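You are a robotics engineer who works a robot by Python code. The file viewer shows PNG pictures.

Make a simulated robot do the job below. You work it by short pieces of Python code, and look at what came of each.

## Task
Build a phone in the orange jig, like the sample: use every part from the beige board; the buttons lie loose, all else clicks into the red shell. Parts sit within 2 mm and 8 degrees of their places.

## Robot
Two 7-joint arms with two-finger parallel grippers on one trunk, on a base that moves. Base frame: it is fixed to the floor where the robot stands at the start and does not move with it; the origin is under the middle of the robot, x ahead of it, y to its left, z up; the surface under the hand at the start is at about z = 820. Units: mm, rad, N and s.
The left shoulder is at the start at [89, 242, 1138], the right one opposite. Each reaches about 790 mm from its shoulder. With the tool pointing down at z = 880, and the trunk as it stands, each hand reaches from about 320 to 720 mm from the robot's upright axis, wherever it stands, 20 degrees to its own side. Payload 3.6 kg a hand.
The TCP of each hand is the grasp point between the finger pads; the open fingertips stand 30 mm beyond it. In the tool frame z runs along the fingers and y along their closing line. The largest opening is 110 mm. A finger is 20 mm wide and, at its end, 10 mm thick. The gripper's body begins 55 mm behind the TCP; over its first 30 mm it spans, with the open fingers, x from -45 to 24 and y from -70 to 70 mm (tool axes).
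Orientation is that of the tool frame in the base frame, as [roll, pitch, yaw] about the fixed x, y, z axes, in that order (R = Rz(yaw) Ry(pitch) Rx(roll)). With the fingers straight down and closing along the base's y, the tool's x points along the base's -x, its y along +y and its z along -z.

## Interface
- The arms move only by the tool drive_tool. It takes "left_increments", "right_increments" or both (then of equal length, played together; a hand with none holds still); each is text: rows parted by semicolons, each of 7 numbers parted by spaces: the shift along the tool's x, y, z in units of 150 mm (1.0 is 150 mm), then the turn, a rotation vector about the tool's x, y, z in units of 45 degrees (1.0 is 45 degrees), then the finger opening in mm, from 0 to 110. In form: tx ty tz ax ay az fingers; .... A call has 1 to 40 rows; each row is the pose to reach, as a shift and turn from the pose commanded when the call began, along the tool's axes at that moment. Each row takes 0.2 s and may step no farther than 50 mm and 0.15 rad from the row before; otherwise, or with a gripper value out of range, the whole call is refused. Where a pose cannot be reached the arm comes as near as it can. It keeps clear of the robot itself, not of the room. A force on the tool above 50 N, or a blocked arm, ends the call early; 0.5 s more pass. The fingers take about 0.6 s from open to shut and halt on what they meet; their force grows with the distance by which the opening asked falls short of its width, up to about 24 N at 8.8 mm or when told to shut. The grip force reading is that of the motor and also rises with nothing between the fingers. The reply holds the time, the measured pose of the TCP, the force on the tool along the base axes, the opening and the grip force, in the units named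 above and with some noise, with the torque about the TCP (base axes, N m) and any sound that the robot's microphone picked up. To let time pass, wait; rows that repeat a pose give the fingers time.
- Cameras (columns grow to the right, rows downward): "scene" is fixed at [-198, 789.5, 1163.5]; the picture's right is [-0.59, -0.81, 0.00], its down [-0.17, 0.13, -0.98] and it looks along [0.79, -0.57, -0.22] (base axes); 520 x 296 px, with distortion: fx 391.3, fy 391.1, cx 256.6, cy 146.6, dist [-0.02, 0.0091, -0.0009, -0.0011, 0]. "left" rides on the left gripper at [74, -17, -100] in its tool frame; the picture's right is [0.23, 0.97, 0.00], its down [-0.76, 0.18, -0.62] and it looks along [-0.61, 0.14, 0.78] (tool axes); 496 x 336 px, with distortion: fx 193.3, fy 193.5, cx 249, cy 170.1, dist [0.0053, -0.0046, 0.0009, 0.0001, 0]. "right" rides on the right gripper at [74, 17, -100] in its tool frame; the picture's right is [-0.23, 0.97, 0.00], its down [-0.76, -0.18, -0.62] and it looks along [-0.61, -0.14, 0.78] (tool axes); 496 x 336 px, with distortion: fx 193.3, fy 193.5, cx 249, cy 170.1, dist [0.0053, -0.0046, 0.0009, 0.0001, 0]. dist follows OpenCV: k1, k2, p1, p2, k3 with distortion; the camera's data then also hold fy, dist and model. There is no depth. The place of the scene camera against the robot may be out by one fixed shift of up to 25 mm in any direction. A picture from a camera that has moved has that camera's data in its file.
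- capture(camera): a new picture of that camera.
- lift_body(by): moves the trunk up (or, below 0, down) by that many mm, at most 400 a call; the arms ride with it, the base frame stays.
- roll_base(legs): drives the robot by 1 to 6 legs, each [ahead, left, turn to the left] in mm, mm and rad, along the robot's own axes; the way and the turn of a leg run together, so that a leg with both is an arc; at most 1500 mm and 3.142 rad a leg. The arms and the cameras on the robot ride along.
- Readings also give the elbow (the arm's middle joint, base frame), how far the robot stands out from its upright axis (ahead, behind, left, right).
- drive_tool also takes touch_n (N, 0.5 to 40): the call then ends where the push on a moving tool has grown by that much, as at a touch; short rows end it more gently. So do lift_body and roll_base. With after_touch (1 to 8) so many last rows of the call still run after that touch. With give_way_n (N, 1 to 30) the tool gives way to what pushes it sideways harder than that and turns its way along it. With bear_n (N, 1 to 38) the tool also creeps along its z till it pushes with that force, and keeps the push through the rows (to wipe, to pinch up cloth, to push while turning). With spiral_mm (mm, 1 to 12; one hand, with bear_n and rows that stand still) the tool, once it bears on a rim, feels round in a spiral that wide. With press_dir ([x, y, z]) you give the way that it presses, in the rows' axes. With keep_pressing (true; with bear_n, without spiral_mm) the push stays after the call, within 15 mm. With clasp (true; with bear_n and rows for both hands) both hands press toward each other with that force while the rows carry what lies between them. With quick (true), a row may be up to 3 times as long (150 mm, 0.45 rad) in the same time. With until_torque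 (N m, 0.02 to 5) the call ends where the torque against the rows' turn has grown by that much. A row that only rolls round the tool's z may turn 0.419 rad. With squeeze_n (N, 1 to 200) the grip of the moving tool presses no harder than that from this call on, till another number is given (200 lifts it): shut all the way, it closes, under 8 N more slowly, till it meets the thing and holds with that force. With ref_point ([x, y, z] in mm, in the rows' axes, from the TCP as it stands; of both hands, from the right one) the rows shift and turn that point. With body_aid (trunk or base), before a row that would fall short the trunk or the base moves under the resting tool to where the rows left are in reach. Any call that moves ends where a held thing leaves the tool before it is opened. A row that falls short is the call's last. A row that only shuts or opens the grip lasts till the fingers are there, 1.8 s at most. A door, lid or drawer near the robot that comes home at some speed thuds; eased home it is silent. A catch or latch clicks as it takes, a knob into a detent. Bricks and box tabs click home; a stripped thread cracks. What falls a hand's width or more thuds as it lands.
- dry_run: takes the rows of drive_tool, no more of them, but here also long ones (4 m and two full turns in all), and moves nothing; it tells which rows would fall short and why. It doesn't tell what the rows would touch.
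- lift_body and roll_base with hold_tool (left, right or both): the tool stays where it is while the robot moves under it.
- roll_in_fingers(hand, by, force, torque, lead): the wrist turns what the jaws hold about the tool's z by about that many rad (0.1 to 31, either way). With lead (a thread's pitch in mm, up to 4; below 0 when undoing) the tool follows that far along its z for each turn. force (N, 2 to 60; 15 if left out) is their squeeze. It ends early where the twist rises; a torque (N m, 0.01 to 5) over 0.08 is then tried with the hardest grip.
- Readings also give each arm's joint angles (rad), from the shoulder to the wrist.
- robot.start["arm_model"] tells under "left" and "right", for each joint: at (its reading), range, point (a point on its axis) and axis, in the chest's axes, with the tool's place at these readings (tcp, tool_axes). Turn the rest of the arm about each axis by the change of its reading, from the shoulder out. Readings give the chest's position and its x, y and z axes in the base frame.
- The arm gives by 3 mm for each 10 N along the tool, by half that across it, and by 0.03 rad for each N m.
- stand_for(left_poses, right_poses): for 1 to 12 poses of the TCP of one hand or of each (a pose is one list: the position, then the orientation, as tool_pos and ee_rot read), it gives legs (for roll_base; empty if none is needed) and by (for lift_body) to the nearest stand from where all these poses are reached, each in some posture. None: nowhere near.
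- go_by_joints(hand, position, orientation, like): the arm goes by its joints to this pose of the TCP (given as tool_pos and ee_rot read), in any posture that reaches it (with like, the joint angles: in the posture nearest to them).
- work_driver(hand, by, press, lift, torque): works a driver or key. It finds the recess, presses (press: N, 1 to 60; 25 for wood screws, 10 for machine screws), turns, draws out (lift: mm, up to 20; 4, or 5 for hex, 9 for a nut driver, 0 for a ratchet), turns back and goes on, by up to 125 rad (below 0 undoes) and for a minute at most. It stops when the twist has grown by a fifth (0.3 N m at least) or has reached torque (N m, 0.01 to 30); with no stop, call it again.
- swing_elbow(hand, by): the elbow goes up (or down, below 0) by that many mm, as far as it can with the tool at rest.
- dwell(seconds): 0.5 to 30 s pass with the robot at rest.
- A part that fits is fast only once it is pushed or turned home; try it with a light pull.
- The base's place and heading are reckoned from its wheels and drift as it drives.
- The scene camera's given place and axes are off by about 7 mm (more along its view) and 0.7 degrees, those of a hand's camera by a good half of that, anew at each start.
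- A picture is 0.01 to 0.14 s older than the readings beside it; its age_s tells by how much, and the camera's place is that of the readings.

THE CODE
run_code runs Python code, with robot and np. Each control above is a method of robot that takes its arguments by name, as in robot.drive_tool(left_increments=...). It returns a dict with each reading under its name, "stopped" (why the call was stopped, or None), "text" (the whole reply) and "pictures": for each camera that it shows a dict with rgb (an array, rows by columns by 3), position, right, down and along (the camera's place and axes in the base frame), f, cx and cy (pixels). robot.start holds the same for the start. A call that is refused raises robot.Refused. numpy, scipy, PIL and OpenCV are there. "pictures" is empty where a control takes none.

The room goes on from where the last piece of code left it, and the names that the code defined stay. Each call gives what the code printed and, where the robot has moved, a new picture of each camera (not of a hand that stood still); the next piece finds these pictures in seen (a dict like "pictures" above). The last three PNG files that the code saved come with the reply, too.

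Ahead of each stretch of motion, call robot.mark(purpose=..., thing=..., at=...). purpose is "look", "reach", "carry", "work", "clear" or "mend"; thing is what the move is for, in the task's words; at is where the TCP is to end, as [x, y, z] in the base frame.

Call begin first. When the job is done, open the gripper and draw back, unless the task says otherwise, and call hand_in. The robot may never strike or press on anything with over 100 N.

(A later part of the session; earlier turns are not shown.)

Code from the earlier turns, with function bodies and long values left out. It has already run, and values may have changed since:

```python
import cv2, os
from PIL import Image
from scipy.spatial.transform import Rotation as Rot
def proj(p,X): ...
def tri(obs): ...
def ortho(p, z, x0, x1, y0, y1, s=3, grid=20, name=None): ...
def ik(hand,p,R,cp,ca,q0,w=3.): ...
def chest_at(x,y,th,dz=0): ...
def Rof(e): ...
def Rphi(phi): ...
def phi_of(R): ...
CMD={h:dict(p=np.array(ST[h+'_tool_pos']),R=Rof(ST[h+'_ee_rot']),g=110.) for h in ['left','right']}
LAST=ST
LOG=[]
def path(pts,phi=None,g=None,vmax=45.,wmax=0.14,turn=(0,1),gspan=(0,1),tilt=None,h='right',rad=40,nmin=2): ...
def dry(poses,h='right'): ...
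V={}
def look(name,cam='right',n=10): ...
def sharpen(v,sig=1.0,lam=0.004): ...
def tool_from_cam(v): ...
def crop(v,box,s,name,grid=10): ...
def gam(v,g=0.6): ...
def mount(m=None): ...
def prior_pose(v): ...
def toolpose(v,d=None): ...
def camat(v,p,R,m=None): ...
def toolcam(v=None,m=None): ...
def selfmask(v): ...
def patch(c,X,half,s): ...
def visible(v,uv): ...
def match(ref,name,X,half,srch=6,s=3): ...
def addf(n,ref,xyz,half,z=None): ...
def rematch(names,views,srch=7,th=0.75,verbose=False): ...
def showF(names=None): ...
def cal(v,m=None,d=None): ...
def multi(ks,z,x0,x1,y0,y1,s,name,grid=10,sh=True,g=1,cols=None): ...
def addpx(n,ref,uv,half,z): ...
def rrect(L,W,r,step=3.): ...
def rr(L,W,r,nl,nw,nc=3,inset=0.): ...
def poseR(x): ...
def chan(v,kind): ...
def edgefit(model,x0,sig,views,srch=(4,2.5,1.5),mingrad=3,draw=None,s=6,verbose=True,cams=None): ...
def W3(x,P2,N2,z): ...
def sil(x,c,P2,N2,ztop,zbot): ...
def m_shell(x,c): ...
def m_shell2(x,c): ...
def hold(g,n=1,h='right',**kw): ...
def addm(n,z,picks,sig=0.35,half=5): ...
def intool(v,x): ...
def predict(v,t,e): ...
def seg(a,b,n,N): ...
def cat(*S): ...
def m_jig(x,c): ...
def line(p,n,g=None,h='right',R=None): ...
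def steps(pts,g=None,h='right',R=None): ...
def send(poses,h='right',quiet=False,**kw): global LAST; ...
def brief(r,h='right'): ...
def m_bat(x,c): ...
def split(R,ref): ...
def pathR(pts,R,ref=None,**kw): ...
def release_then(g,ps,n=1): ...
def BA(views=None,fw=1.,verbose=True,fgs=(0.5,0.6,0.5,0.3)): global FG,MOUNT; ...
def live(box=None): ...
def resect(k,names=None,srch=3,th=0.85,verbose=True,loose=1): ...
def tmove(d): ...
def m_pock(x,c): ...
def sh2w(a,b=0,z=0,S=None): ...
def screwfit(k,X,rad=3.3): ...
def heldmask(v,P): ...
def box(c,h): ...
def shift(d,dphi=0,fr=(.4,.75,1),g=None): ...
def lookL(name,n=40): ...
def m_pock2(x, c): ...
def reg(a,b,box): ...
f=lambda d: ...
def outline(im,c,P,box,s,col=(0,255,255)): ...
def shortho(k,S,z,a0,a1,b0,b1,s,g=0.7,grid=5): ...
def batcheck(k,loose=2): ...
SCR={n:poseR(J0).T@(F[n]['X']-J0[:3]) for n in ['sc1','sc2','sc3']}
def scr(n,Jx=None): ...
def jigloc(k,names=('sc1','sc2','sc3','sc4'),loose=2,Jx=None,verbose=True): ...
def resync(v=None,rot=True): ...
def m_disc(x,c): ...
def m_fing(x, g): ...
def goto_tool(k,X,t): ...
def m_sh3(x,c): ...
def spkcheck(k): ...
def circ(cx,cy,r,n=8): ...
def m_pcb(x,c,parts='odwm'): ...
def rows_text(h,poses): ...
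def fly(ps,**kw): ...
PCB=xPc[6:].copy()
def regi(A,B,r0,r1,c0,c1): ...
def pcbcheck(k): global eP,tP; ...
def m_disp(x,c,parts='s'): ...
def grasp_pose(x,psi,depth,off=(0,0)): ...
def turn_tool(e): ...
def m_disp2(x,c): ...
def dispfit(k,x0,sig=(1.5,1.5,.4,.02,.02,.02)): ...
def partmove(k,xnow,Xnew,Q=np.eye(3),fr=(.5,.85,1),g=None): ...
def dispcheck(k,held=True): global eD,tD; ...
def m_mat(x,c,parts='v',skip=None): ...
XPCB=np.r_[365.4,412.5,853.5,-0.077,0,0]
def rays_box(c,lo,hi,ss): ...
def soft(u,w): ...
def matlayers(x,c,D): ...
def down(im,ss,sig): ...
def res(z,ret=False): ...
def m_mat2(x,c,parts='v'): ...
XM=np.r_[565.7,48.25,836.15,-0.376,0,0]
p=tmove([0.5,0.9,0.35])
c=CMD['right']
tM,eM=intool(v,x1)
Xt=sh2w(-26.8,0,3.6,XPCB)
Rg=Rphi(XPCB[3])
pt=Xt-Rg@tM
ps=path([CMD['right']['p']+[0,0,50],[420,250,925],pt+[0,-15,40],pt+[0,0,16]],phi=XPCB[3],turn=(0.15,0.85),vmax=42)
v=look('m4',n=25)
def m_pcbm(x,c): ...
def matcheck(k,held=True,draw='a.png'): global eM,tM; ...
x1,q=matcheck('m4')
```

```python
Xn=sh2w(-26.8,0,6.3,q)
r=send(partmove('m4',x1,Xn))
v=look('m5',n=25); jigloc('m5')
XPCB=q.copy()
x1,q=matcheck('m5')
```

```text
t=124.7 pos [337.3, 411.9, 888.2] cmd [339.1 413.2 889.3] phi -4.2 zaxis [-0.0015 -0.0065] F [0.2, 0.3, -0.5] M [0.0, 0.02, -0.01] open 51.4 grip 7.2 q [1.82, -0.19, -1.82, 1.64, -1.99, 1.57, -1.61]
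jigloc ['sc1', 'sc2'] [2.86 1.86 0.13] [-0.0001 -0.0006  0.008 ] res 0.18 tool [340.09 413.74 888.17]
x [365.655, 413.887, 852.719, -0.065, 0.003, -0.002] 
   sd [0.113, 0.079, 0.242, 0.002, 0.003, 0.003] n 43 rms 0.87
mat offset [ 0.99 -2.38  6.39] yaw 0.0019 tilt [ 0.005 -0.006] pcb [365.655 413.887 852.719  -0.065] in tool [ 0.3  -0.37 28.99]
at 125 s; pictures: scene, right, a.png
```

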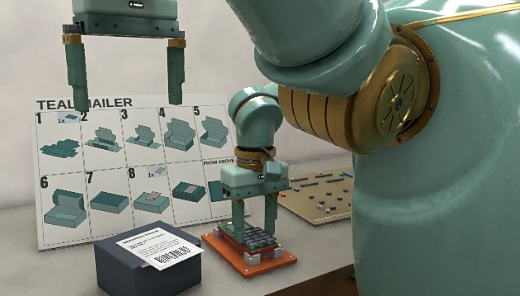

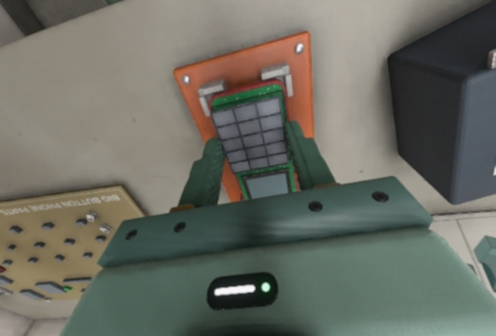

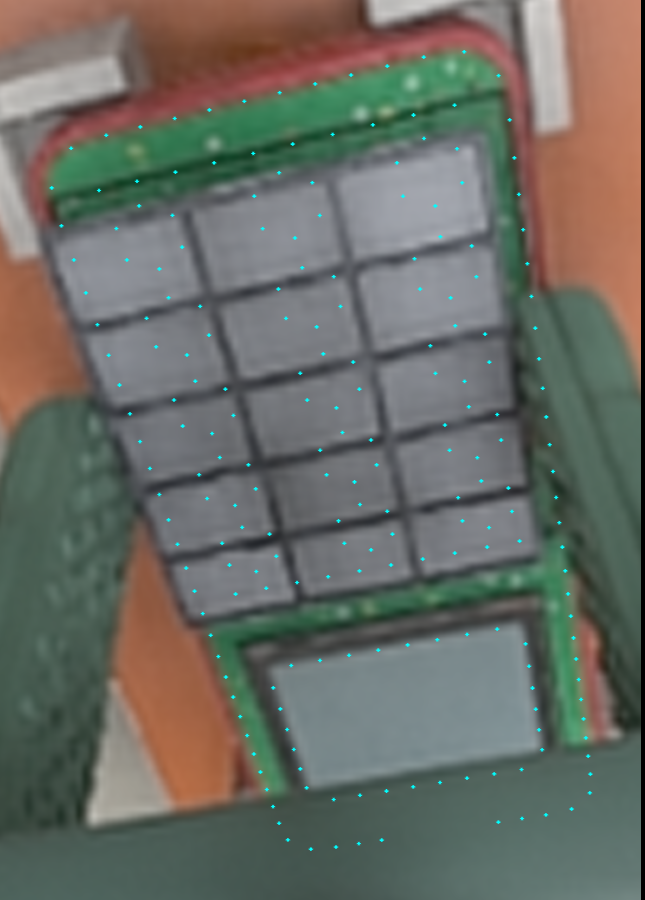

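```python
AM=robot.start['arm_model']['right']; print(AM)
print({k:v for k,v in LAST.items() if k not in('pictures','text')})
for rd,p,R in LOG[-12:]:
    print(np.round(rd['time_s'],1),(np.array(rd['right_tool_pos'])-p).round(1),p.round(1),rd['right_joint angles'],rd['stopped'] is not None, [rd[k] for k in rd if k.startswith('trunk')])
```

```text
{'at': [2.326, 0.11624, -1.70135, 1.36397, -1.6736, 1.99893, -2.57541], 'range': [[-1.15192, 2.96706], [-0.40143, 2.56563], [-2.56563, 2.56563], [0.03491, 2.51327], [-2.86234, 2.86234], [-2.86234, 2.86234], [-3.00197, 3.00197]], 'point': [[19.4, -173.9, 0.2], [19.4, -241.9, 0.1], [87.1, -252.8, 63.9], [250.0, -249.4, 212.2], [298.9, -172.0, 243.2], [361.1, 12.1, 267.6], [371.6, 12.1, 213.6]], 'axis': [[0.0, -1.0, -0.0002], [0.6858, 0.0001, -0.7278], [0.7229, -0.1161, 0.6811], [-0.669, 0.1292, 0.732], [0.3178, 0.9399, 0.1245], [-0.3603, 0.7308, -0.5798], [0.1916, 0.0002, -0.9815]], 'slides': [False, False, False, False, False, False, False], 'tcp': [397.5, 12.1, 81.1], 'tool_axes': [[-0.9815, -0.0003, -0.1916], [-0.0003, 1.0, 0.0002], [0.1916, 0.0002, -0.9815]]}
{'stopped': None, 'time_s': 124.7, 'left_tool_pos': [297.4, 630.2, 1135.9], 'left_ee_rot': [3.141, 0.006, -3.028], 'left_force': [-0.3, 0.6, 0.5], 'left_moment': [-0.02, 0.01, -0.01], 'left_opening': 110.1, 'left_grasp_force': 0.2, 'left_joint angles': [0.377, 2.248, 0.164, 2.213, 2.852, -1.738, 1.124], 'left_elbow': [34.0, 744.1, 1341.3], 'right_tool_pos': [337.3, 411.9, 888.2], 'right_ee_rot': [-3.135, -0.001, 3.069], 'right_force': [0.2, 0.3, -0.5], 'right_moment': [0.0, 0.02, -0.01], 'right_opening': 51.4, 'right_grasp_force': 7.2, 'right_joint angles': [1.824, -0.188, -1.817, 1.641, -1.986, 1.567, -1.607], 'right_elbow': [408.4, 141.5, 1153.9], "right joints allow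 a turn about the tool's z of": [5.061, -1.396], 'trunk travel left (down, up)': [-257.0, 506.0], 'robot x, y, heading': [4.4, 257.7, 0.106], 'stands out': [450.0, 280.0, 561.0, 304.0], 'chest position': [71.0, 262.1, 1143.3], 'chest axes': [[0.9762, 0.1052, -0.1895], [-0.1072, 0.9942, -0.0002], [0.1884, 0.0205, 0.9819]]}
104.7 [-1.9  0.9  3.2] [401.  -26.6 860.8] [1.803, 1.295, -1.939, 2.121, -1.95, 1.583, -2.08] False [[-256.0, 507.0]]
105.5 [-2.   1.9  2.5] [401.  -26.6 860.8] [1.803, 1.295, -1.939, 2.119, -1.946, 1.585, -2.084] False [[-256.0, 507.0]]
109.3 [ 2.5  0.5 -2.3] [395.1 412.8 898.4] [1.724, -0.138, -1.709, 1.477, -2.128, 1.735, -0.298] False [[-256.0, 507.0]]
110.1 [-1.  -0.5 -0.6] [396.9 411.9 889.4] [1.7, -0.11, -1.702, 1.515, -2.147, 1.696, -0.269] False [[-256.0, 507.0]]
111.7 [ 0.  -0.4  0. ] [396.8 412.  885.8] [1.693, -0.112, -1.707, 1.508, -2.149, 1.691, -0.269] True [[-257.0, 506.0]]
113.1 [-0.5  0.4 -0.4] [396.8 412.  893.8] [1.721, -0.134, -1.714, 1.491, -2.133, 1.726, -0.284] False [[-257.0, 506.0]]
115.7 [-1.8  0.1  0. ] [396.8 411.  885.9] [1.71, -0.131, -1.723, 1.487, -2.136, 1.716, -0.283] True [[-257.0, 506.0]]
118.9 [-4.  -0.5  4.1] [565.2  48.4 893. ] [1.946, 0.796, -2.009, 1.658, -1.902, 1.496, -2.265] False [[-257.0, 506.0]]
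119.8 [ 0.8 -0.2  0.4] [565.5  48.6 865. ] [1.874, 0.773, -2.011, 1.613, -1.916, 1.433, -2.258] False [[-257.0, 506.0]]
120.6 [-1.1 -0.7  1.7] [565.4  49.7 864.6] [1.874, 0.773, -2.011, 1.618, -1.918, 1.431, -2.251] False [[-257.0, 506.0]]
123.9 [-2.1  1.5 -1.3] [339.1 414.9 902. ] [1.847, -0.199, -1.792, 1.632, -1.969, 1.59, -1.621] False [[-257.0, 506.0]]
124.7 [-1.8 -1.3 -1.1] [339.1 413.2 889.3] [1.824, -0.188, -1.817, 1.641, -1.986, 1.567, -1.607] False [[-257.0, 506.0]]
at 125 s; pictures: none, as the robot has not moved
```

```python
def FK(q,rd):
    C=np.array(rd['chest axes']).T; o=np.array(rd['chest position'])
    R=np.eye(3); t=np.zeros(3); ax=[];pt=[]
    for i in range(7):
        a=R@np.array(AM['axis'][i]); a/=np.linalg.norm(a); p=R@np.array(AM['point'][i])+t; ax.append(a); pt.append(p)
        Q=Rot.from_rotvec(a*(q[i]-AM['at'][i])).as_matrix(); R=Q@R; t=Q@(t-p)+p
    tcp=R@np.array(AM['tcp'])+t; Rt=R@np.array(AM['tool_axes']).T
    J=np.array([np.r_[C@np.cross(a,tcp-p),C@a] for a,p in zip(ax,pt)]).T
    return o+C@tcp,C@Rt,J
np.set_printoptions(linewidth=200,suppress=True)
for rd,p,R in LOG[-10:]:
    pf,Rf,J=FK(rd['right_joint angles'],rd)
    print(rd['time_s'],(pf-rd['right_tool_pos']).round(1),Rot.from_matrix(Rof(rd['right_ee_rot'])@R.T).as_rotvec().round(4),rd['chest position'],rd['chest axes'][0],rd['right_elbow'])
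print(J.round(2))
```

```text
109.3 [-1.8 -0.   0.7] [-0.0072 -0.0021 -0.007 ] [70.7, 263.2, 1145.1] [0.9764, 0.1052, -0.1888] [410.6, 127.4, 1123.7]
110.1 [-1.6  0.8  2.4] [-0.0049  0.001  -0.0043] [70.7, 263.2, 1145.1] [0.9764, 0.1052, -0.1888] [411.8, 123.2, 1116.3]
111.7 [-2.2  0.6  1.7] [-0.0059  0.0011 -0.0043] [70.5, 263.1, 1145.1] [0.9764, 0.1052, -0.1886] [414.8, 122.3, 1115.6]
113.1 [-2.5 -0.   0.9] [-0.0053 -0.0032 -0.0053] [70.6, 263.4, 1145.1] [0.9764, 0.1052, -0.1887] [412.3, 127.4, 1124.5]
115.7 [-0.1 -0.5  2.1] [-0.0051 -0.0012 -0.0053] [70.5, 263.1, 1145.1] [0.9764, 0.1053, -0.1886] [412.1, 124.8, 1123.4]
118.9 [-0.3 -0.3  0.6] [-0.0048 -0.0024 -0.0096] [70.6, 263.0, 1145.1] [0.9764, 0.1052, -0.1887] [368.7, -153.4, 1172.5]
119.8 [-1.3 -0.2  1.2] [-0.0054 -0.0011  0.0004] [70.5, 263.0, 1145.1] [0.9764, 0.1052, -0.1886] [376.2, -149.1, 1155.9]
120.6 [-0.1 -0.  -0. ] [-0.0035 -0.0018 -0.0016] [70.6, 262.8, 1145.1] [0.9764, 0.1051, -0.1887] [376.2, -149.1, 1155.9]
123.9 [-1.3  0.4  1.5] [-0.0065  0.0015  0.0044] [71.0, 261.8, 1143.3] [0.9762, 0.1052, -0.1894] [404.4, 144.0, 1159.1]
124.7 [ 0.1 -0.   0.3] [-0.0065  0.0015  0.0044] [71.0, 262.1, 1143.3] [0.9762, 0.1052, -0.1895] [408.4, 141.5, 1153.9]
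[[ 249.88  385.79  -97.09 -320.55 -172.58  -18.23   -0.03]
 [  26.93 -205.39  253.59 -100.8   -63.27 -163.53   -0.03]
 [ 261.85   22.84  306.26  -20.04    0.31    0.99    0.  ]
 [   0.11    0.06    0.95   -0.13   -0.33   -0.86    0.  ]
 [  -0.99    0.01    0.29    0.23    0.91    0.09   -0.01]
 [   0.     -1.      0.06    0.97   -0.26   -0.5    -1.  ]]
at 125 s; pictures: none, as the robot has not moved
```

```python
Xn=sh2w(-26.8+0.1,-0.35,5.7,q)
r=send(partmove('m5',x1,Xn,fr=(.4,.8,1)))
v=look('m6',n=25); jigloc('m6')
x1,q=matcheck('m6')
```

```text
t=125.4 pos [337.0, 415.0, 886.5] cmd [338.3 415.3 888.6] phi -4.2 zaxis [-0.0006 -0.0076] F [0.1, 0.0, 0.2] M [-0.01, 0.01, -0.01] open 51.4 grip 7.9 q [1.82, -0.19, -1.82, 1.64, -1.99, 1.57, -1.61]
Traceback (most recent call last):
  File "code105", line 4, in <module>
    v=look('m6',n=25); jigloc('m6')
                       ~~~~~~^^^^^^
  File "code51", line 8, in jigloc
    X=scr(n,Jx); im,uv=patch(cal(k),X,5,2)
  File "code51", line 2, in scr
    def scr(n,Jx=None): Jx=J if Jx is None else Jx; return Jx[:3]+poseR(Jx)@SCR[n]
                                                                  ~~~~~^^^^
  File "code15", line 20, in poseR
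    def poseR(x): return Rot.from_euler('ZYX',[x[3],x[4],x[5]]).as_matrix()   # x: pos, yaw, pitch, roll
                         ~~~~~~~~~~~~~~^^^^^^^^^^^^^^^^^^^^^^^^
ValueError: Expected `angles` to be at most 2-dimensional with width equal to number of axes specified, got (3, 7) for shape
at 125 s; pictures: scene
```

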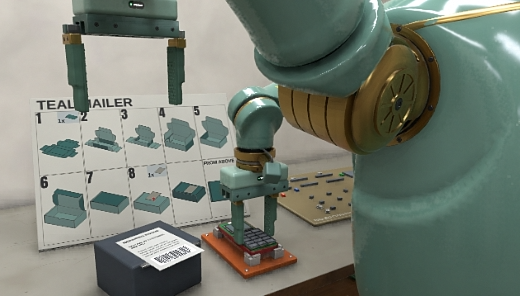

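```python
J=np.r_[365.8,412.7,831.6,-0.068,0,0]
print(SCR)
jigloc('m6')
x1,q=matcheck('m6')
```

```text
{'sc1': array([-77.04390741,  44.35313968,   0.12535941]), 'sc2': array([-75.75214396, -43.86920149,   0.52062496]), 'sc3': array([75.75214396, 43.86920149, -0.37779081]), 'sc4': array([ 77.04390741, -44.35313968,  -0.        ])}
jigloc ['sc1', 'sc2'] [2.14 1.24 0.32] [-0.0004 -0.0003  0.0087] res 0.19 tool [339.42 415.07 886.52]
x [365.82, 413.15, 852.768, -0.06, 0.003, -0.002] 
   sd [0.116, 0.11, 0.237, 0.003, 0.003, 0.003] n 34 rms 0.86
mat offset [ 0.04 -0.27  4.67] yaw -0.0031 tilt [ 0.006 -0.008] pcb [365.82  413.15  852.768  -0.06 ] in tool [ 0.28 -0.37 29.01]
at 125 s; pictures: a.png
```

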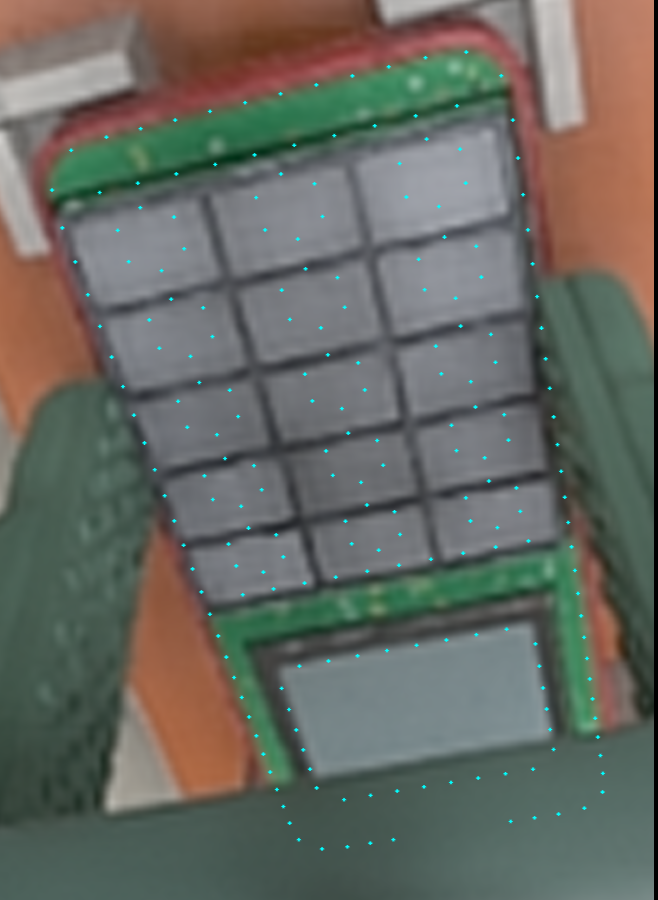

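```python
robot.mark(purpose='work',thing='key mat',at=(CMD['right']['p']-[0,0,3]).round(1).tolist())
c=CMD['right']; p0=c['p'].copy()
r=send(steps([p0+[0,0.15,-0.7*i] for i in range(1,8)]),touch_n=5)
v=look('m7',n=25); jigloc('m7')
x1,q=matcheck('m7')
```

```text
t=127.3 pos [338.5, 415.2, 884.3] cmd [338.3 415.4 884.3] phi -4.2 zaxis [ 0.0006 -0.0057] F [-0.5, -1.1, 1.4] M [0.04, 0.03, 0.03] open 51.4 grip 7.8 q [1.82, -0.2, -1.82, 1.63, -1.99, 1.56, -1.61]
    ["stopped in row 7 (right hand): the force on the tool changed by as much as was asked; the commanded pose now lies on the row's line, as far along as the tool got"]
jigloc ['sc1', 'sc2'] [2.19 1.21 0.15] [-0.0004 -0.0004  0.0091] res 0.2 tool [339.79 416.23 885.08]
x [365.7, 413.897, 852.858, -0.06, 0.003, -0.002] 
   sd [0.116, 0.111, 0.233, 0.003, 0.003, 0.003] n 35 rms 0.83
mat offset [0.56 0.22 3.13] yaw -0.0012 tilt [ 0.004 -0.006] pcb [365.7   413.897 852.858  -0.06 ] in tool [ 0.26 -0.37 29.03]
at 127 s; pictures: scene, a.png
```

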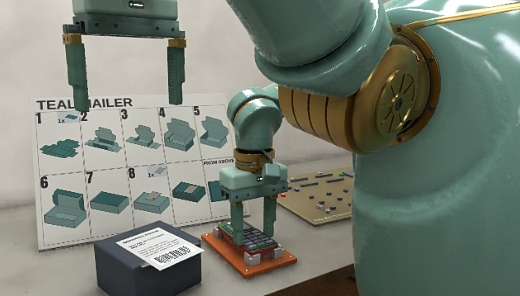

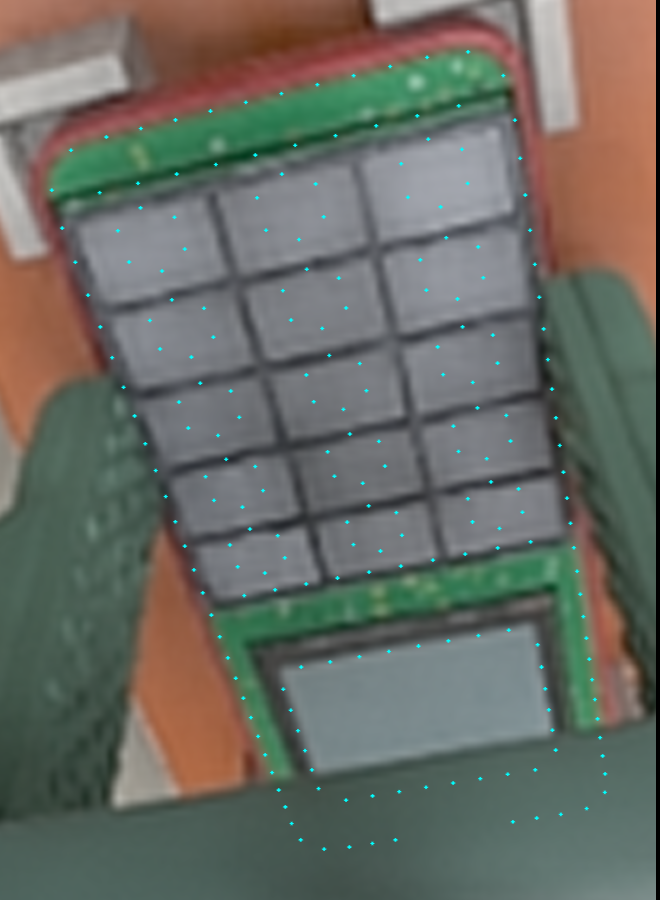

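```python
c=CMD['right']; p0=c['p'].copy(); R=c['R']
r=send([(p0+[0,0,0.3],R,55),(p0+[0,0,1],R,56),(p0+[0,0,6.5],R,56),(p0+[0,0,6.5],R,40),(p0+[0,0,5.5],R,28),(p0+[0,0,5],R,28)])
v=look('m8',n=25); jigloc('m8')
x1,q=matcheck('m8',held=False)
crop(gam(sharpen(v,0.8,0.006),0.8),(190,70,310,190),9,'b.png',grid=0)
```

```text
t=129.2 pos [337.9, 416.0, 890.2] cmd [338.3 415.4 889.3] phi -4.2 zaxis [ 0.0006 -0.0057] F [-0.2, 0.2, 0.7] M [0.0, -0.03, 0.0] open 28.5 grip 0.2 q [1.83, -0.2, -1.81, 1.63, -1.98, 1.57, -1.61]
jigloc ['sc1', 'sc2'] [1.4  0.57 0.61] [-0.0006 -0.0001  0.0097] res 0.21 tool [339.54 415.89 890.39]
x [365.694, 414.156, 852.642, -0.06, 0.003, -0.0] 
   sd [0.117, 0.13, 0.269, 0.003, 0.003, 0.003] n 24 rms 0.71
mat offset [ 0.24 -0.13  3.52] yaw -0.0025 tilt [ 0.005 -0.002] pcb [365.694 414.156 852.642  -0.06 ] in tool [ 0.37 -0.09 34.16]
at 129 s; pictures: scene, right, a.png, b.png
```

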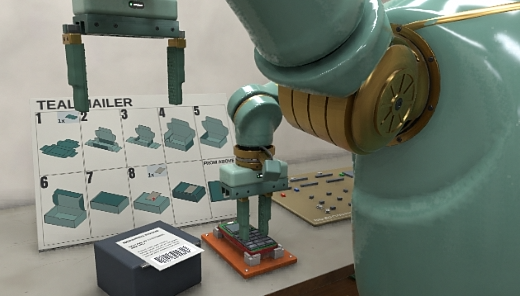

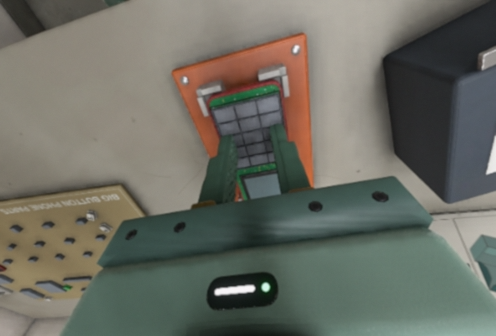

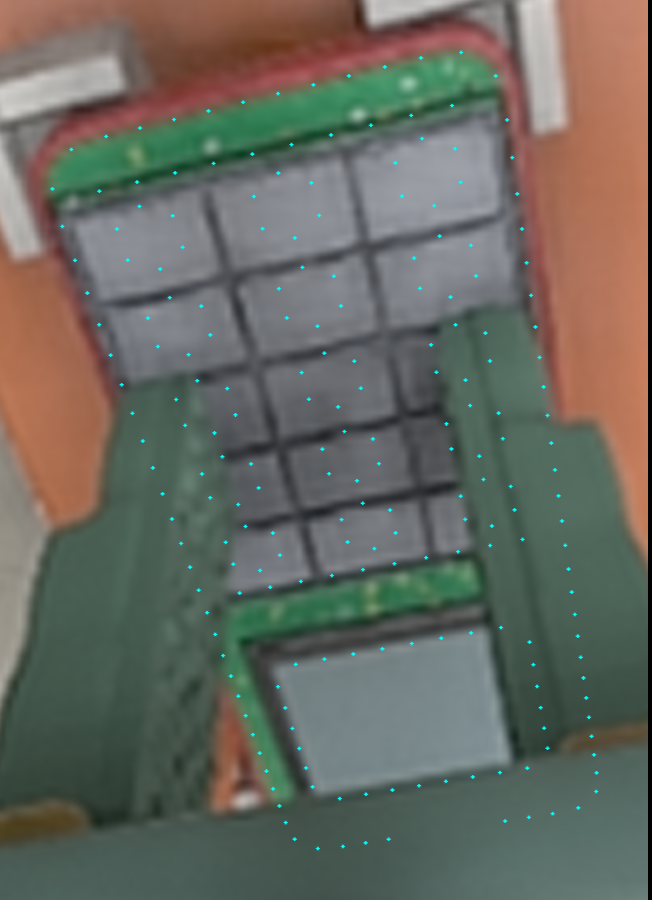

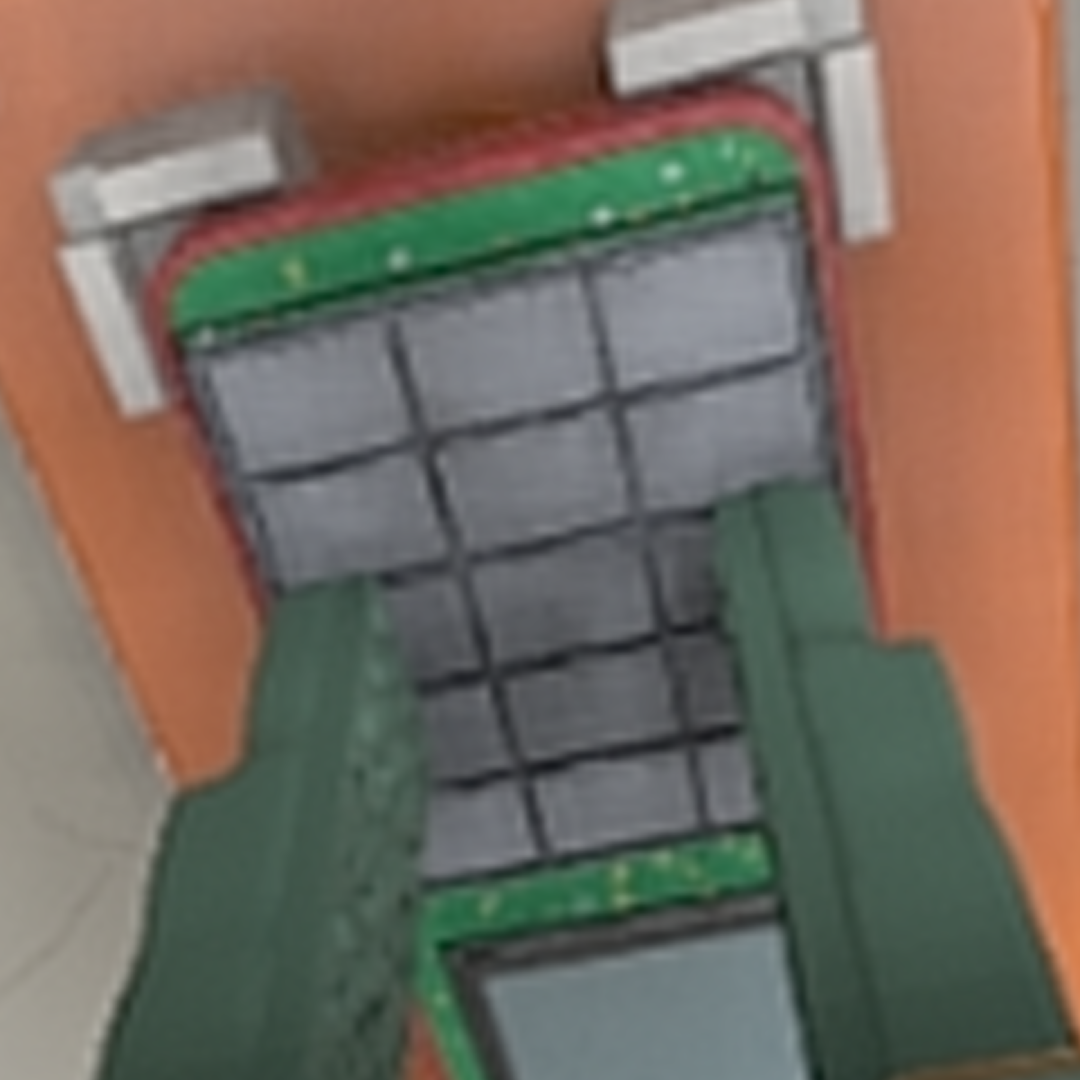

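```python
c=CMD['right']; p0=c['p'].copy()
r=send(steps([p0+[0,0,-1.0*i] for i in range(1,9)]),touch_n=7)
v=look('m9',n=25); jigloc('m9')
x1,q=matcheck('m9',held=False)
```

```text
t=131.0 pos [335.9, 415.1, 886.8] cmd [338.3 415.4 886.8] phi -4.2 zaxis [-0.0003 -0.0046] F [-0.6, -2.0, 1.6] M [0.04, 0.02, 0.0] open 27.9 grip 0.0 q [1.82, -0.2, -1.82, 1.63, -1.98, 1.56, -1.61]
    ['heard: snap', "stopped in row 6 (right hand): the force on the tool changed by as much as was asked; the commanded pose now lies on the row's line, as far along as the tool got"]
jigloc ['sc1', 'sc2'] [2.65 1.27 0.54] [-0.0006 -0.0004  0.011 ] res 0.25 tool [338.34 416.38 887.23]
x [365.815, 414.032, 852.684, -0.058, 0.002, -0.0] 
   sd [0.125, 0.201, 0.264, 0.005, 0.003, 0.003] n 21 rms 0.61
mat offset [-0.55  0.05  3.15] yaw -0.003 tilt [ 0.012 -0.002] pcb [365.815 414.032 852.684  -0.058] in tool [-0.22 -0.51 31.34]
at 131 s; pictures: scene, right, a.png
```

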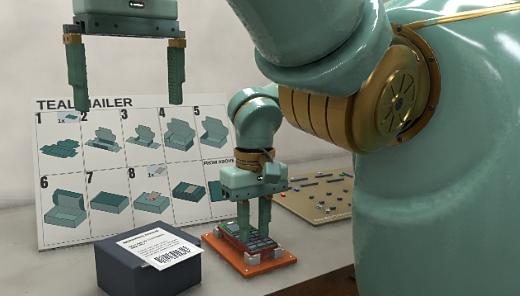

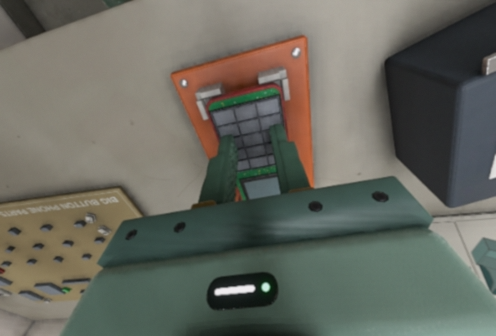

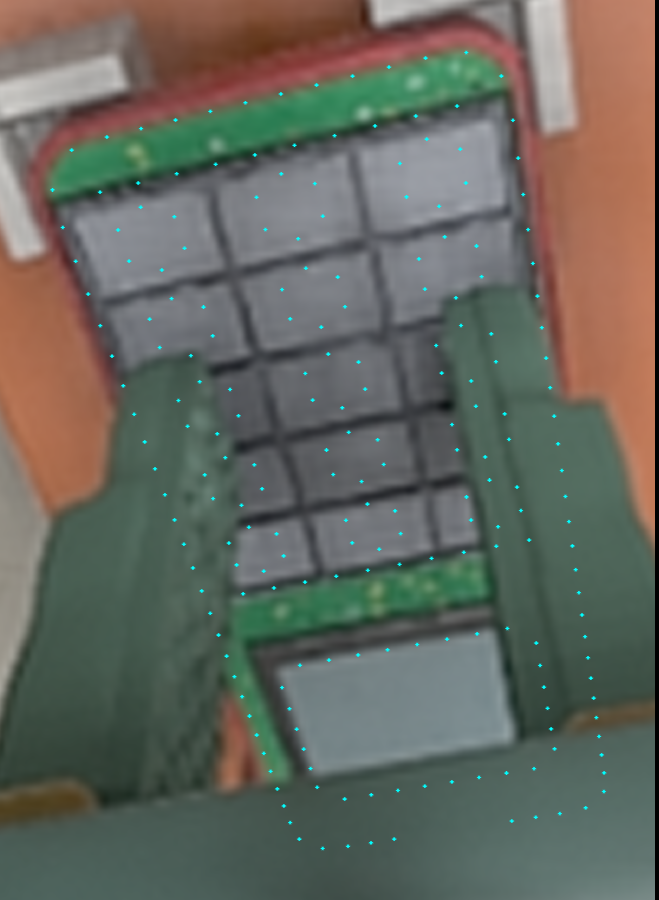

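```python
BT={'5':(400,162),'8':(428,160),'#':(350,-11),'6':(346,-60),'3':(479.5,-202),'*':(618,97),'7':(649,102),'4':(630,65),'2':(663,63.5),'1':(594,133),'0':(626,-37),'9':(622,-182),'OK':(553,121),'END':(542,176),'CALL':(583,-84)}
SEE={}
for b,(x_,y_) in BT.items():
    X=np.array([x_,y_,832.]); L=[]
    for k,v in V.items():
        if v['cam']!='right' or k=='r0' or 'rd' not in v: continue
        try: c=cal(k)
        except Exception as e: continue
        uv=proj(c,X); d=np.linalg.norm(c['position']-X)
        if 8<uv[0]<488 and 8<uv[1]<328 and selfmask(v)[int(uv[1]),int(uv[0])]==0:
            sc=np.sqrt(abs(np.cross(np.r_[proj(c,X+[1,0,0])-uv,0],np.r_[proj(c,X+[0,1,0])-uv,0])[2]))
            L.append((round(sc,2),k,int(np.degrees(np.arcsin((c['position'][2]-832)/d)))))
    L.sort(reverse=True); SEE[b]=L; print(b,L[:9])
```

```text
5 [(np.float64(2.14), 'b3', 72), (np.float64(2.1), 'b2', 72), (np.float64(1.71), 'a4', 62), (np.float64(1.71), 'a3', 62), (np.float64(1.7), 'b1', 72), (np.float64(1.23), 'a2', 67), (np.float64(0.77), 's9', 29), (np.float64(0.77), 's7', 29), (np.float64(0.76), 's6', 29)]
8 [(np.float64(1.59), 'b3', 61), (np.float64(1.57), 'b2', 61), (np.float64(1.41), 'a4', 57), (np.float64(1.41), 'a3', 56), (np.float64(1.34), 'b1', 63), (np.float64(1.07), 'a2', 63), (np.float64(0.69), 's9', 28), (np.float64(0.69), 's7', 28), (np.float64(0.68), 's6', 28)]
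# [(np.float64(1.53), 'a4', 50), (np.float64(1.53), 'a3', 50), (np.float64(1.38), 'd4', 76), (np.float64(1.38), 'd3', 76), (np.float64(1.37), 'd2', 75), (np.float64(1.2), 'd1', 78), (np.float64(1.15), 'a2', 61), (np.float64(0.96), 'a1', 70), (np.float64(0.49), 'p1', 31)]
6 [(np.float64(1.38), 'a4', 40), (np.float64(1.38), 'a3', 40), (np.float64(1.16), 'd4', 61), (np.float64(1.16), 'd3', 61), (np.float64(1.15), 'd2', 60), (np.float64(1.07), 'a2', 51), (np.float64(1.03), 'd1', 66), (np.float64(0.84), 'a1', 62)]
3 [(np.float64(1.59), 'p4', 37), (np.float64(1.37), 'p1', 42), (np.float64(1.02), 's4', 33), (np.float64(1.01), 's3', 33), (np.float64(1.0), 's2', 33), (np.float64(0.91), 's1', 39), (np.float64(0.77), 'm3', 25), (np.float64(0.77), 'm2', 25), (np.float64(0.72), 'm1', 30)]
* [(np.float64(1.53), 's1', 51), (np.float64(0.66), 'a1', 53), (np.float64(0.44), 'b20', 18), (np.float64(0.43), 'b23', 18), (np.float64(0.43), 'b22', 18), (np.float64(0.43), 'b21', 18), (np.float64(0.43), 'b19', 18), (np.float64(0.41), 'r1', 61), (np.float64(0.36), 's8', 20)]
7 [(np.float64(1.34), 's1', 46), (np.float64(0.93), 'm3', 42), (np.float64(0.63), 'a1', 49), (np.float64(0.45), 'b7x', 18), (np.float64(0.45), 'b7', 18), (np.float64(0.45), 'b4', 20), (np.float64(0.44), 'p9', 19), (np.float64(0.44), 'p8', 18), (np.float64(0.44), 'p7', 19)]
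4 [(np.float64(1.53), 's3', 45), (np.float64(1.51), 's4', 45), (np.float64(1.49), 's2', 45), (np.float64(1.28), 's1', 53), (np.float64(0.92), 'd1', 35), (np.float64(0.4), 'r1', 60), (np.float64(0.34), 's8', 18), (np.float64(0.34), 's7', 18), (np.float64(0.34), 's6', 18)]
2 [(np.float64(1.28), 's3', 40), (np.float64(1.26), 's4', 39), (np.float64(1.25), 's2', 40), (np.float64(1.1), 's1', 47), (np.float64(0.41), 'b4', 18), (np.float64(0.4), 'p9', 17), (np.float64(0.4), 'p8', 17), (np.float64(0.4), 'p7', 17), (np.float64(0.4), 'p6', 17)]
1 [(np.float64(1.35), 'm2', 53), (np.float64(1.34), 'm3', 53), (np.float64(1.17), 'm1', 57), (np.float64(0.77), 'a1', 55), (np.float64(0.48), 'b21', 20), (np.float64(0.48), 'b20', 19), (np.float64(0.47), 'b23', 20), (np.float64(0.47), 'b22', 20), (np.float64(0.47), 'b19', 20)]
0 [(np.float64(0.65), 'm1', 42), (np.float64(0.49), 'a1', 49), (np.float64(0.38), 'r1', 60), (np.float64(0.32), 's9', 15), (np.float64(0.32), 's8', 16), (np.float64(0.32), 's7', 15), (np.float64(0.32), 's6', 15), (np.float64(0.32), 's5', 16), (np.float64(0.31), 'j2', 17)]
9 [(np.float64(0.3), 'j1', 19), (np.float64(0.28), 's9', 12), (np.float64(0.28), 's8', 13), (np.float64(0.28), 's7', 12), (np.float64(0.28), 's6', 13), (np.float64(0.28), 's5', 13), (np.float64(0.28), 'j2', 14), (np.float64(0.27), 'j3', 13), (np.float64(0.26), 'j4', 12)]
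OK [(np.float64(1.63), 'm2', 66), (np.float64(1.62), 'm3', 65), (np.float64(1.37), 'm1', 68), (np.float64(1.23), 'p4', 32), (np.float64(1.09), 'p1', 37), (np.float64(0.82), 'a1', 61), (np.float64(0.59), 'b1', 35), (np.float64(0.48), 'r1', 66), (np.float64(0.44), 's7', 22)]
END [(np.float64(0.99), 'a1', 58), (np.float64(0.9), 'p1', 30), (np.float64(0.69), 'b1', 38), (np.float64(0.51), 'r1', 63), (np.float64(0.47), 's8', 25), (np.float64(0.47), 's7', 24), (np.float64(0.47), 's6', 25)]
CALL [(np.float64(0.48), 'a1', 50), (np.float64(0.41), 'r1', 62), (np.float64(0.35), 'j1', 22), (np.float64(0.34), 's5', 16), (np.float64(0.33), 's9', 15), (np.float64(0.33), 's8', 15), (np.float64(0.33), 's7', 15), (np.float64(0.33), 's6', 15), (np.float64(0.33), 'j2', 17)]
at 131 s; pictures: none, as the robot has not moved
```

```python
def bcrop(k,X,half=15,s=10,g=1.2,lam=0.005):
    c=cal(k); uv=proj(c,np.array(X,float)); return crop(gam(sharpen(c,0.8,lam),g),(uv[0]-half,uv[1]-half,uv[0]+half,uv[1]+half),s,None,grid=0)
def sheet(ims,labels,name,cols):
    ims=[np.ascontiguousarray(i) for i in ims]
    for i,l in zip(ims,labels): cv2.putText(i,l,(4,16),0,0.55,(255,0,0),2)
    while len(ims)%cols: ims.append(ims[0]*0)
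    Image.fromarray(np.vstack([np.hstack(ims[i:i+cols]) for i in range(0,len(ims),cols)])).save(name)
L=[('5','b3'),('5','a4'),('8','b3'),('#','a4'),('#','d4'),('6','a4'),('6','d4'),('3','p4'),('*','s1'),('4','s3'),('1','m2'),('OK','m2'),('OK','p4'),('2','s3'),('7','s1')]
sheet([bcrop(k,[*BT[b],830],half=21,s=8) for b,k in L],[b+' '+k for b,k in L],'a.png',5)
```

```text
at 131 s; pictures: a.png
```

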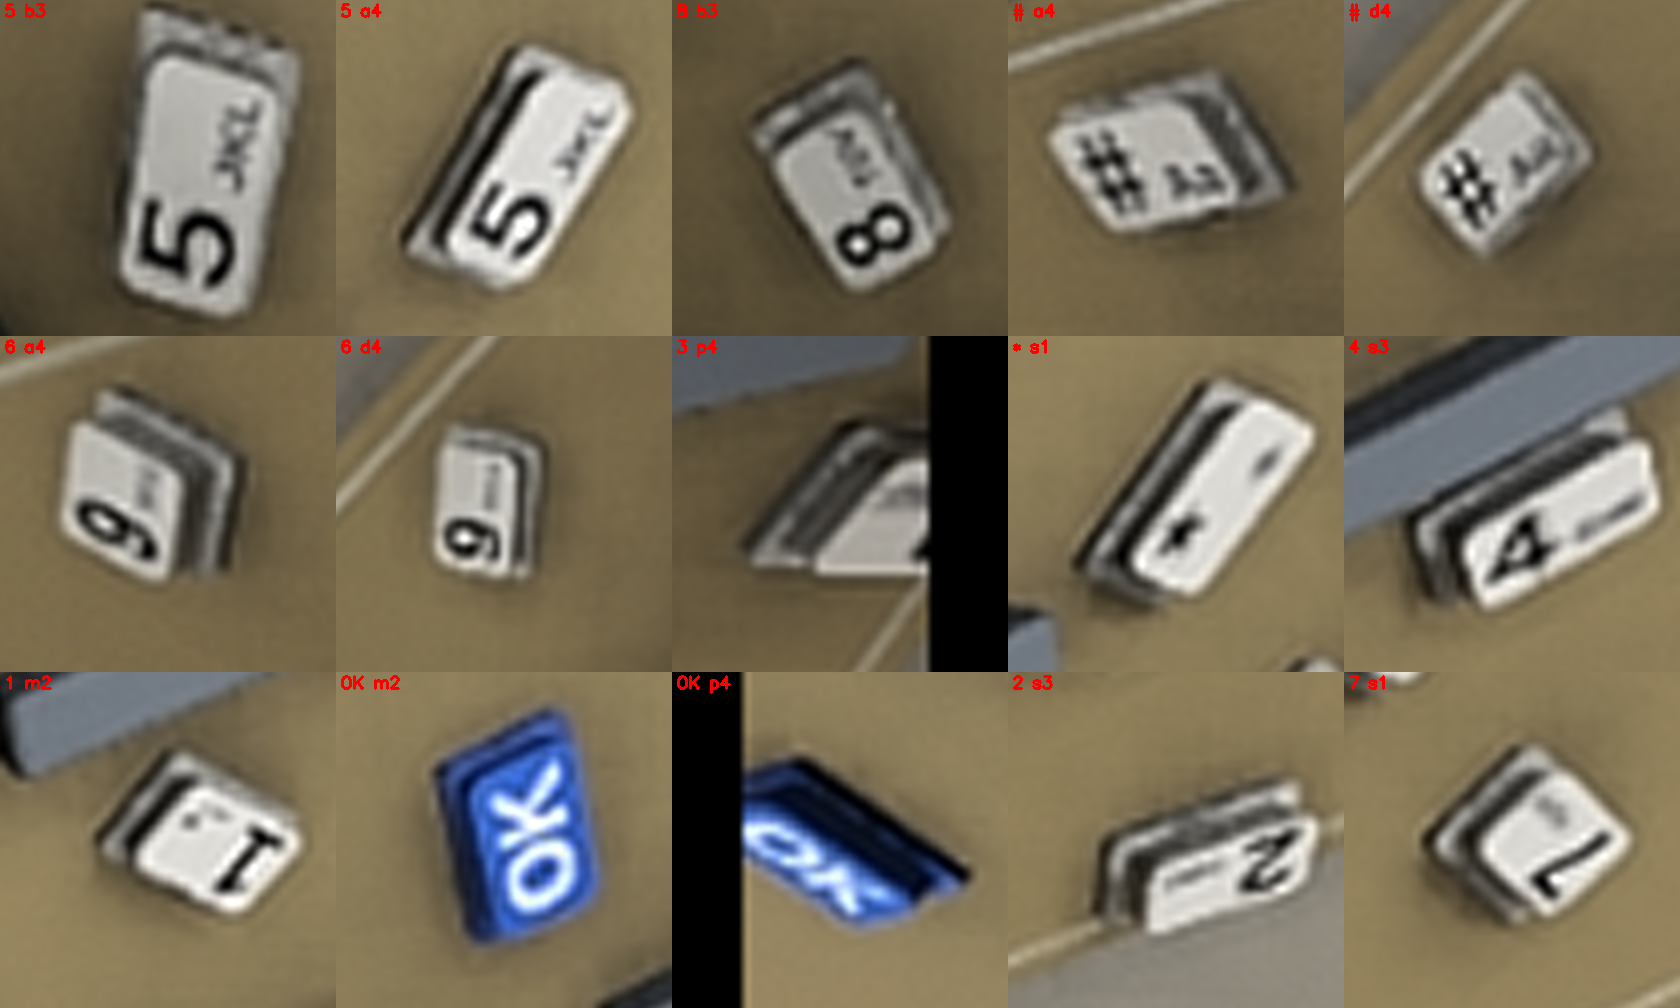

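```python
def sdrr(a,b,L,W,r):
    qa=np.abs(a)-(L/2-r); qb=np.abs(b)-(W/2-r)
    return np.hypot(np.maximum(qa,0),np.maximum(qb,0))+np.minimum(np.maximum(qa,qb),0)-r
# button frame: x = legend "up" (short axis), y = legend left (long axis), z=0 on cap top
def btnlayers(x,G,c,D,w=0.22):
    Wc,Lc,rc,h1,Wf,Lf,rf,H=G; R=poseR(x); o=R.T@(c['position']-x[:3]); d=D@R
    s0=-o[2]/d[...,2]; a=o[0]+s0*d[...,0]; b=o[1]+s0*d[...,1]; ka=d[...,0]/d[...,2]; kb=d[...,1]/d[...,2]
    sd0=sdrr(a,b,Wc,Lc,rc); top=soft(-sd0,w)
    def prism(z0,z1,W,L,r,n):
        zs=np.linspace(z0,z1,n); S=np.stack([sdrr(a+ka*z,b+kb*z,W,L,r) for z in zs]); 
        return soft(-S.min(0),w)
    capc=prism(0,-h1,Wc,Lc,rc,9); side=np.clip(capc-top,0,1)
    ft=soft(-sdrr(a-ka*h1,b-kb*h1,Wf,Lf,rf),w); fs=np.clip(prism(-h1,-H,Wf,Lf,rf,3)-ft,0,1)*(1-capc); ft=ft*(1-capc)
    # which side face: the slab entered last
    za=(np.abs(a)-Wc/2)/(np.abs(ka)+1e-3); zb=(np.abs(b)-Lc/2)/(np.abs(kb)+1e-3); fa=soft(za-zb,1.5)
    bg=np.clip(1-top-side-ft-fs,0,1)
    return dict(top=top,sa=side*fa,sb=side*(1-fa),ft=ft,fs=fs,bg=bg),sd0,a,b,sdrr(a-ka*H,b-kb*H,Wf,Lf,rf)
def bdata(k,x,c=None,half=None):
    c=cal(k) if c is None else c; P=W3(x,*rr(14,19,1,2,2,1),0)[0]; uv=proj(c,np.vstack([P,P-[0,0,6]])); lo=np.clip(uv.min(0).astype(int)-2,1,None); hi=np.minimum(uv.max(0).astype(int)+3,[495,335])
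    return dict(k=k,c=c,D=rays_box(c,lo,hi,3),I=c['rgb'][lo[1]:hi[1],lo[0]:hi[0]],lo=lo,hi=hi,ok=selfmask(V[k])[lo[1]:hi[1],lo[0]:hi[0]]==0)
def bmask(dd,x,G,inner=0.6,outer=2.0):
    L,sd0,a,b,sdb=btnlayers(x,G,dd['c'],dd['D']); near=(1-L['bg']>0.5)|(sdb<outer)|(sd0<outer)
    dd['m']=(down(near*1.,3,0.1)>0.5)&(down(sd0,3,0.1)>-inner)&dd['ok']
def bres(dd,x,G,sig,ret=False):
    L,sd0,a,b,sdb=btnlayers(x,G,dd['c'],dd['D']); m=dd['m']
    lay=[L[n] for n in('top','sa','sb','ft','fs','bg')]+[L['bg']*a/10,L['bg']*b/10,L['bg']*np.exp(-np.maximum(sdb,0)/1.5)]
    A=np.stack([down(l,3,sig) for l in lay],-1); I=dd['I'][m]; Am=A[m]
    # weak prior keeps thin layers physical
    top=np.percentile(dd['I'].reshape(-1,3)[down(sd0,3,0.1).ravel()<-0.8],85,axis=0)
    pri=np.array([1,.35,.35,.75,.35,0,0,0,0])[:,None]*top; wt=np.array([.5,.4,.4,.5,.6,0,.1,.1,.2])
    co=np.linalg.lstsq(np.vstack([Am,np.diag(wt)]),np.vstack([I,pri*wt[:,None]]),rcond=None)[0]
    if ret: return A@co,co
    return np.r_[(Am@co-I).ravel(),((co-pri)*wt[:,None]).ravel()]
def bdraw(dds,xs,G,sig,name):
    ims=[]
    for dd,x in zip(dds,xs):
        Mo,co=bres(dd,x,G,sig,True); f=lambda im: cv2.resize(np.clip(im,0,255).astype(np.uint8),None,fx=6,fy=6,interpolation=cv2.INTER_CUBIC)
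        im=np.vstack([f(dd['I']),f(Mo),f((128+2*(dd['I']-Mo))*dd['m'][...,None])]); ims.append(im)
    Hh=max(i.shape[0] for i in ims); Image.fromarray(np.hstack([np.pad(i,((0,Hh-i.shape[0]),(0,4),(0,0))) for i in ims])).save(name)
L=[(b,SEE[b][0][1]) for b in BT if b not in('9',)]
ims=[]
for b,k in L:
    ims.append(ortho(gam(sharpen(cal(k),0.8,0.006),1.1),831.5,BT[b][0]-16,BT[b][0]+16,BT[b][1]-16,BT[b][1]+16,10,5))
sheet(ims,['      '+b+' '+k for b,k in L],'a.png',5)
```

```text
at 131 s; pictures: a.png
```

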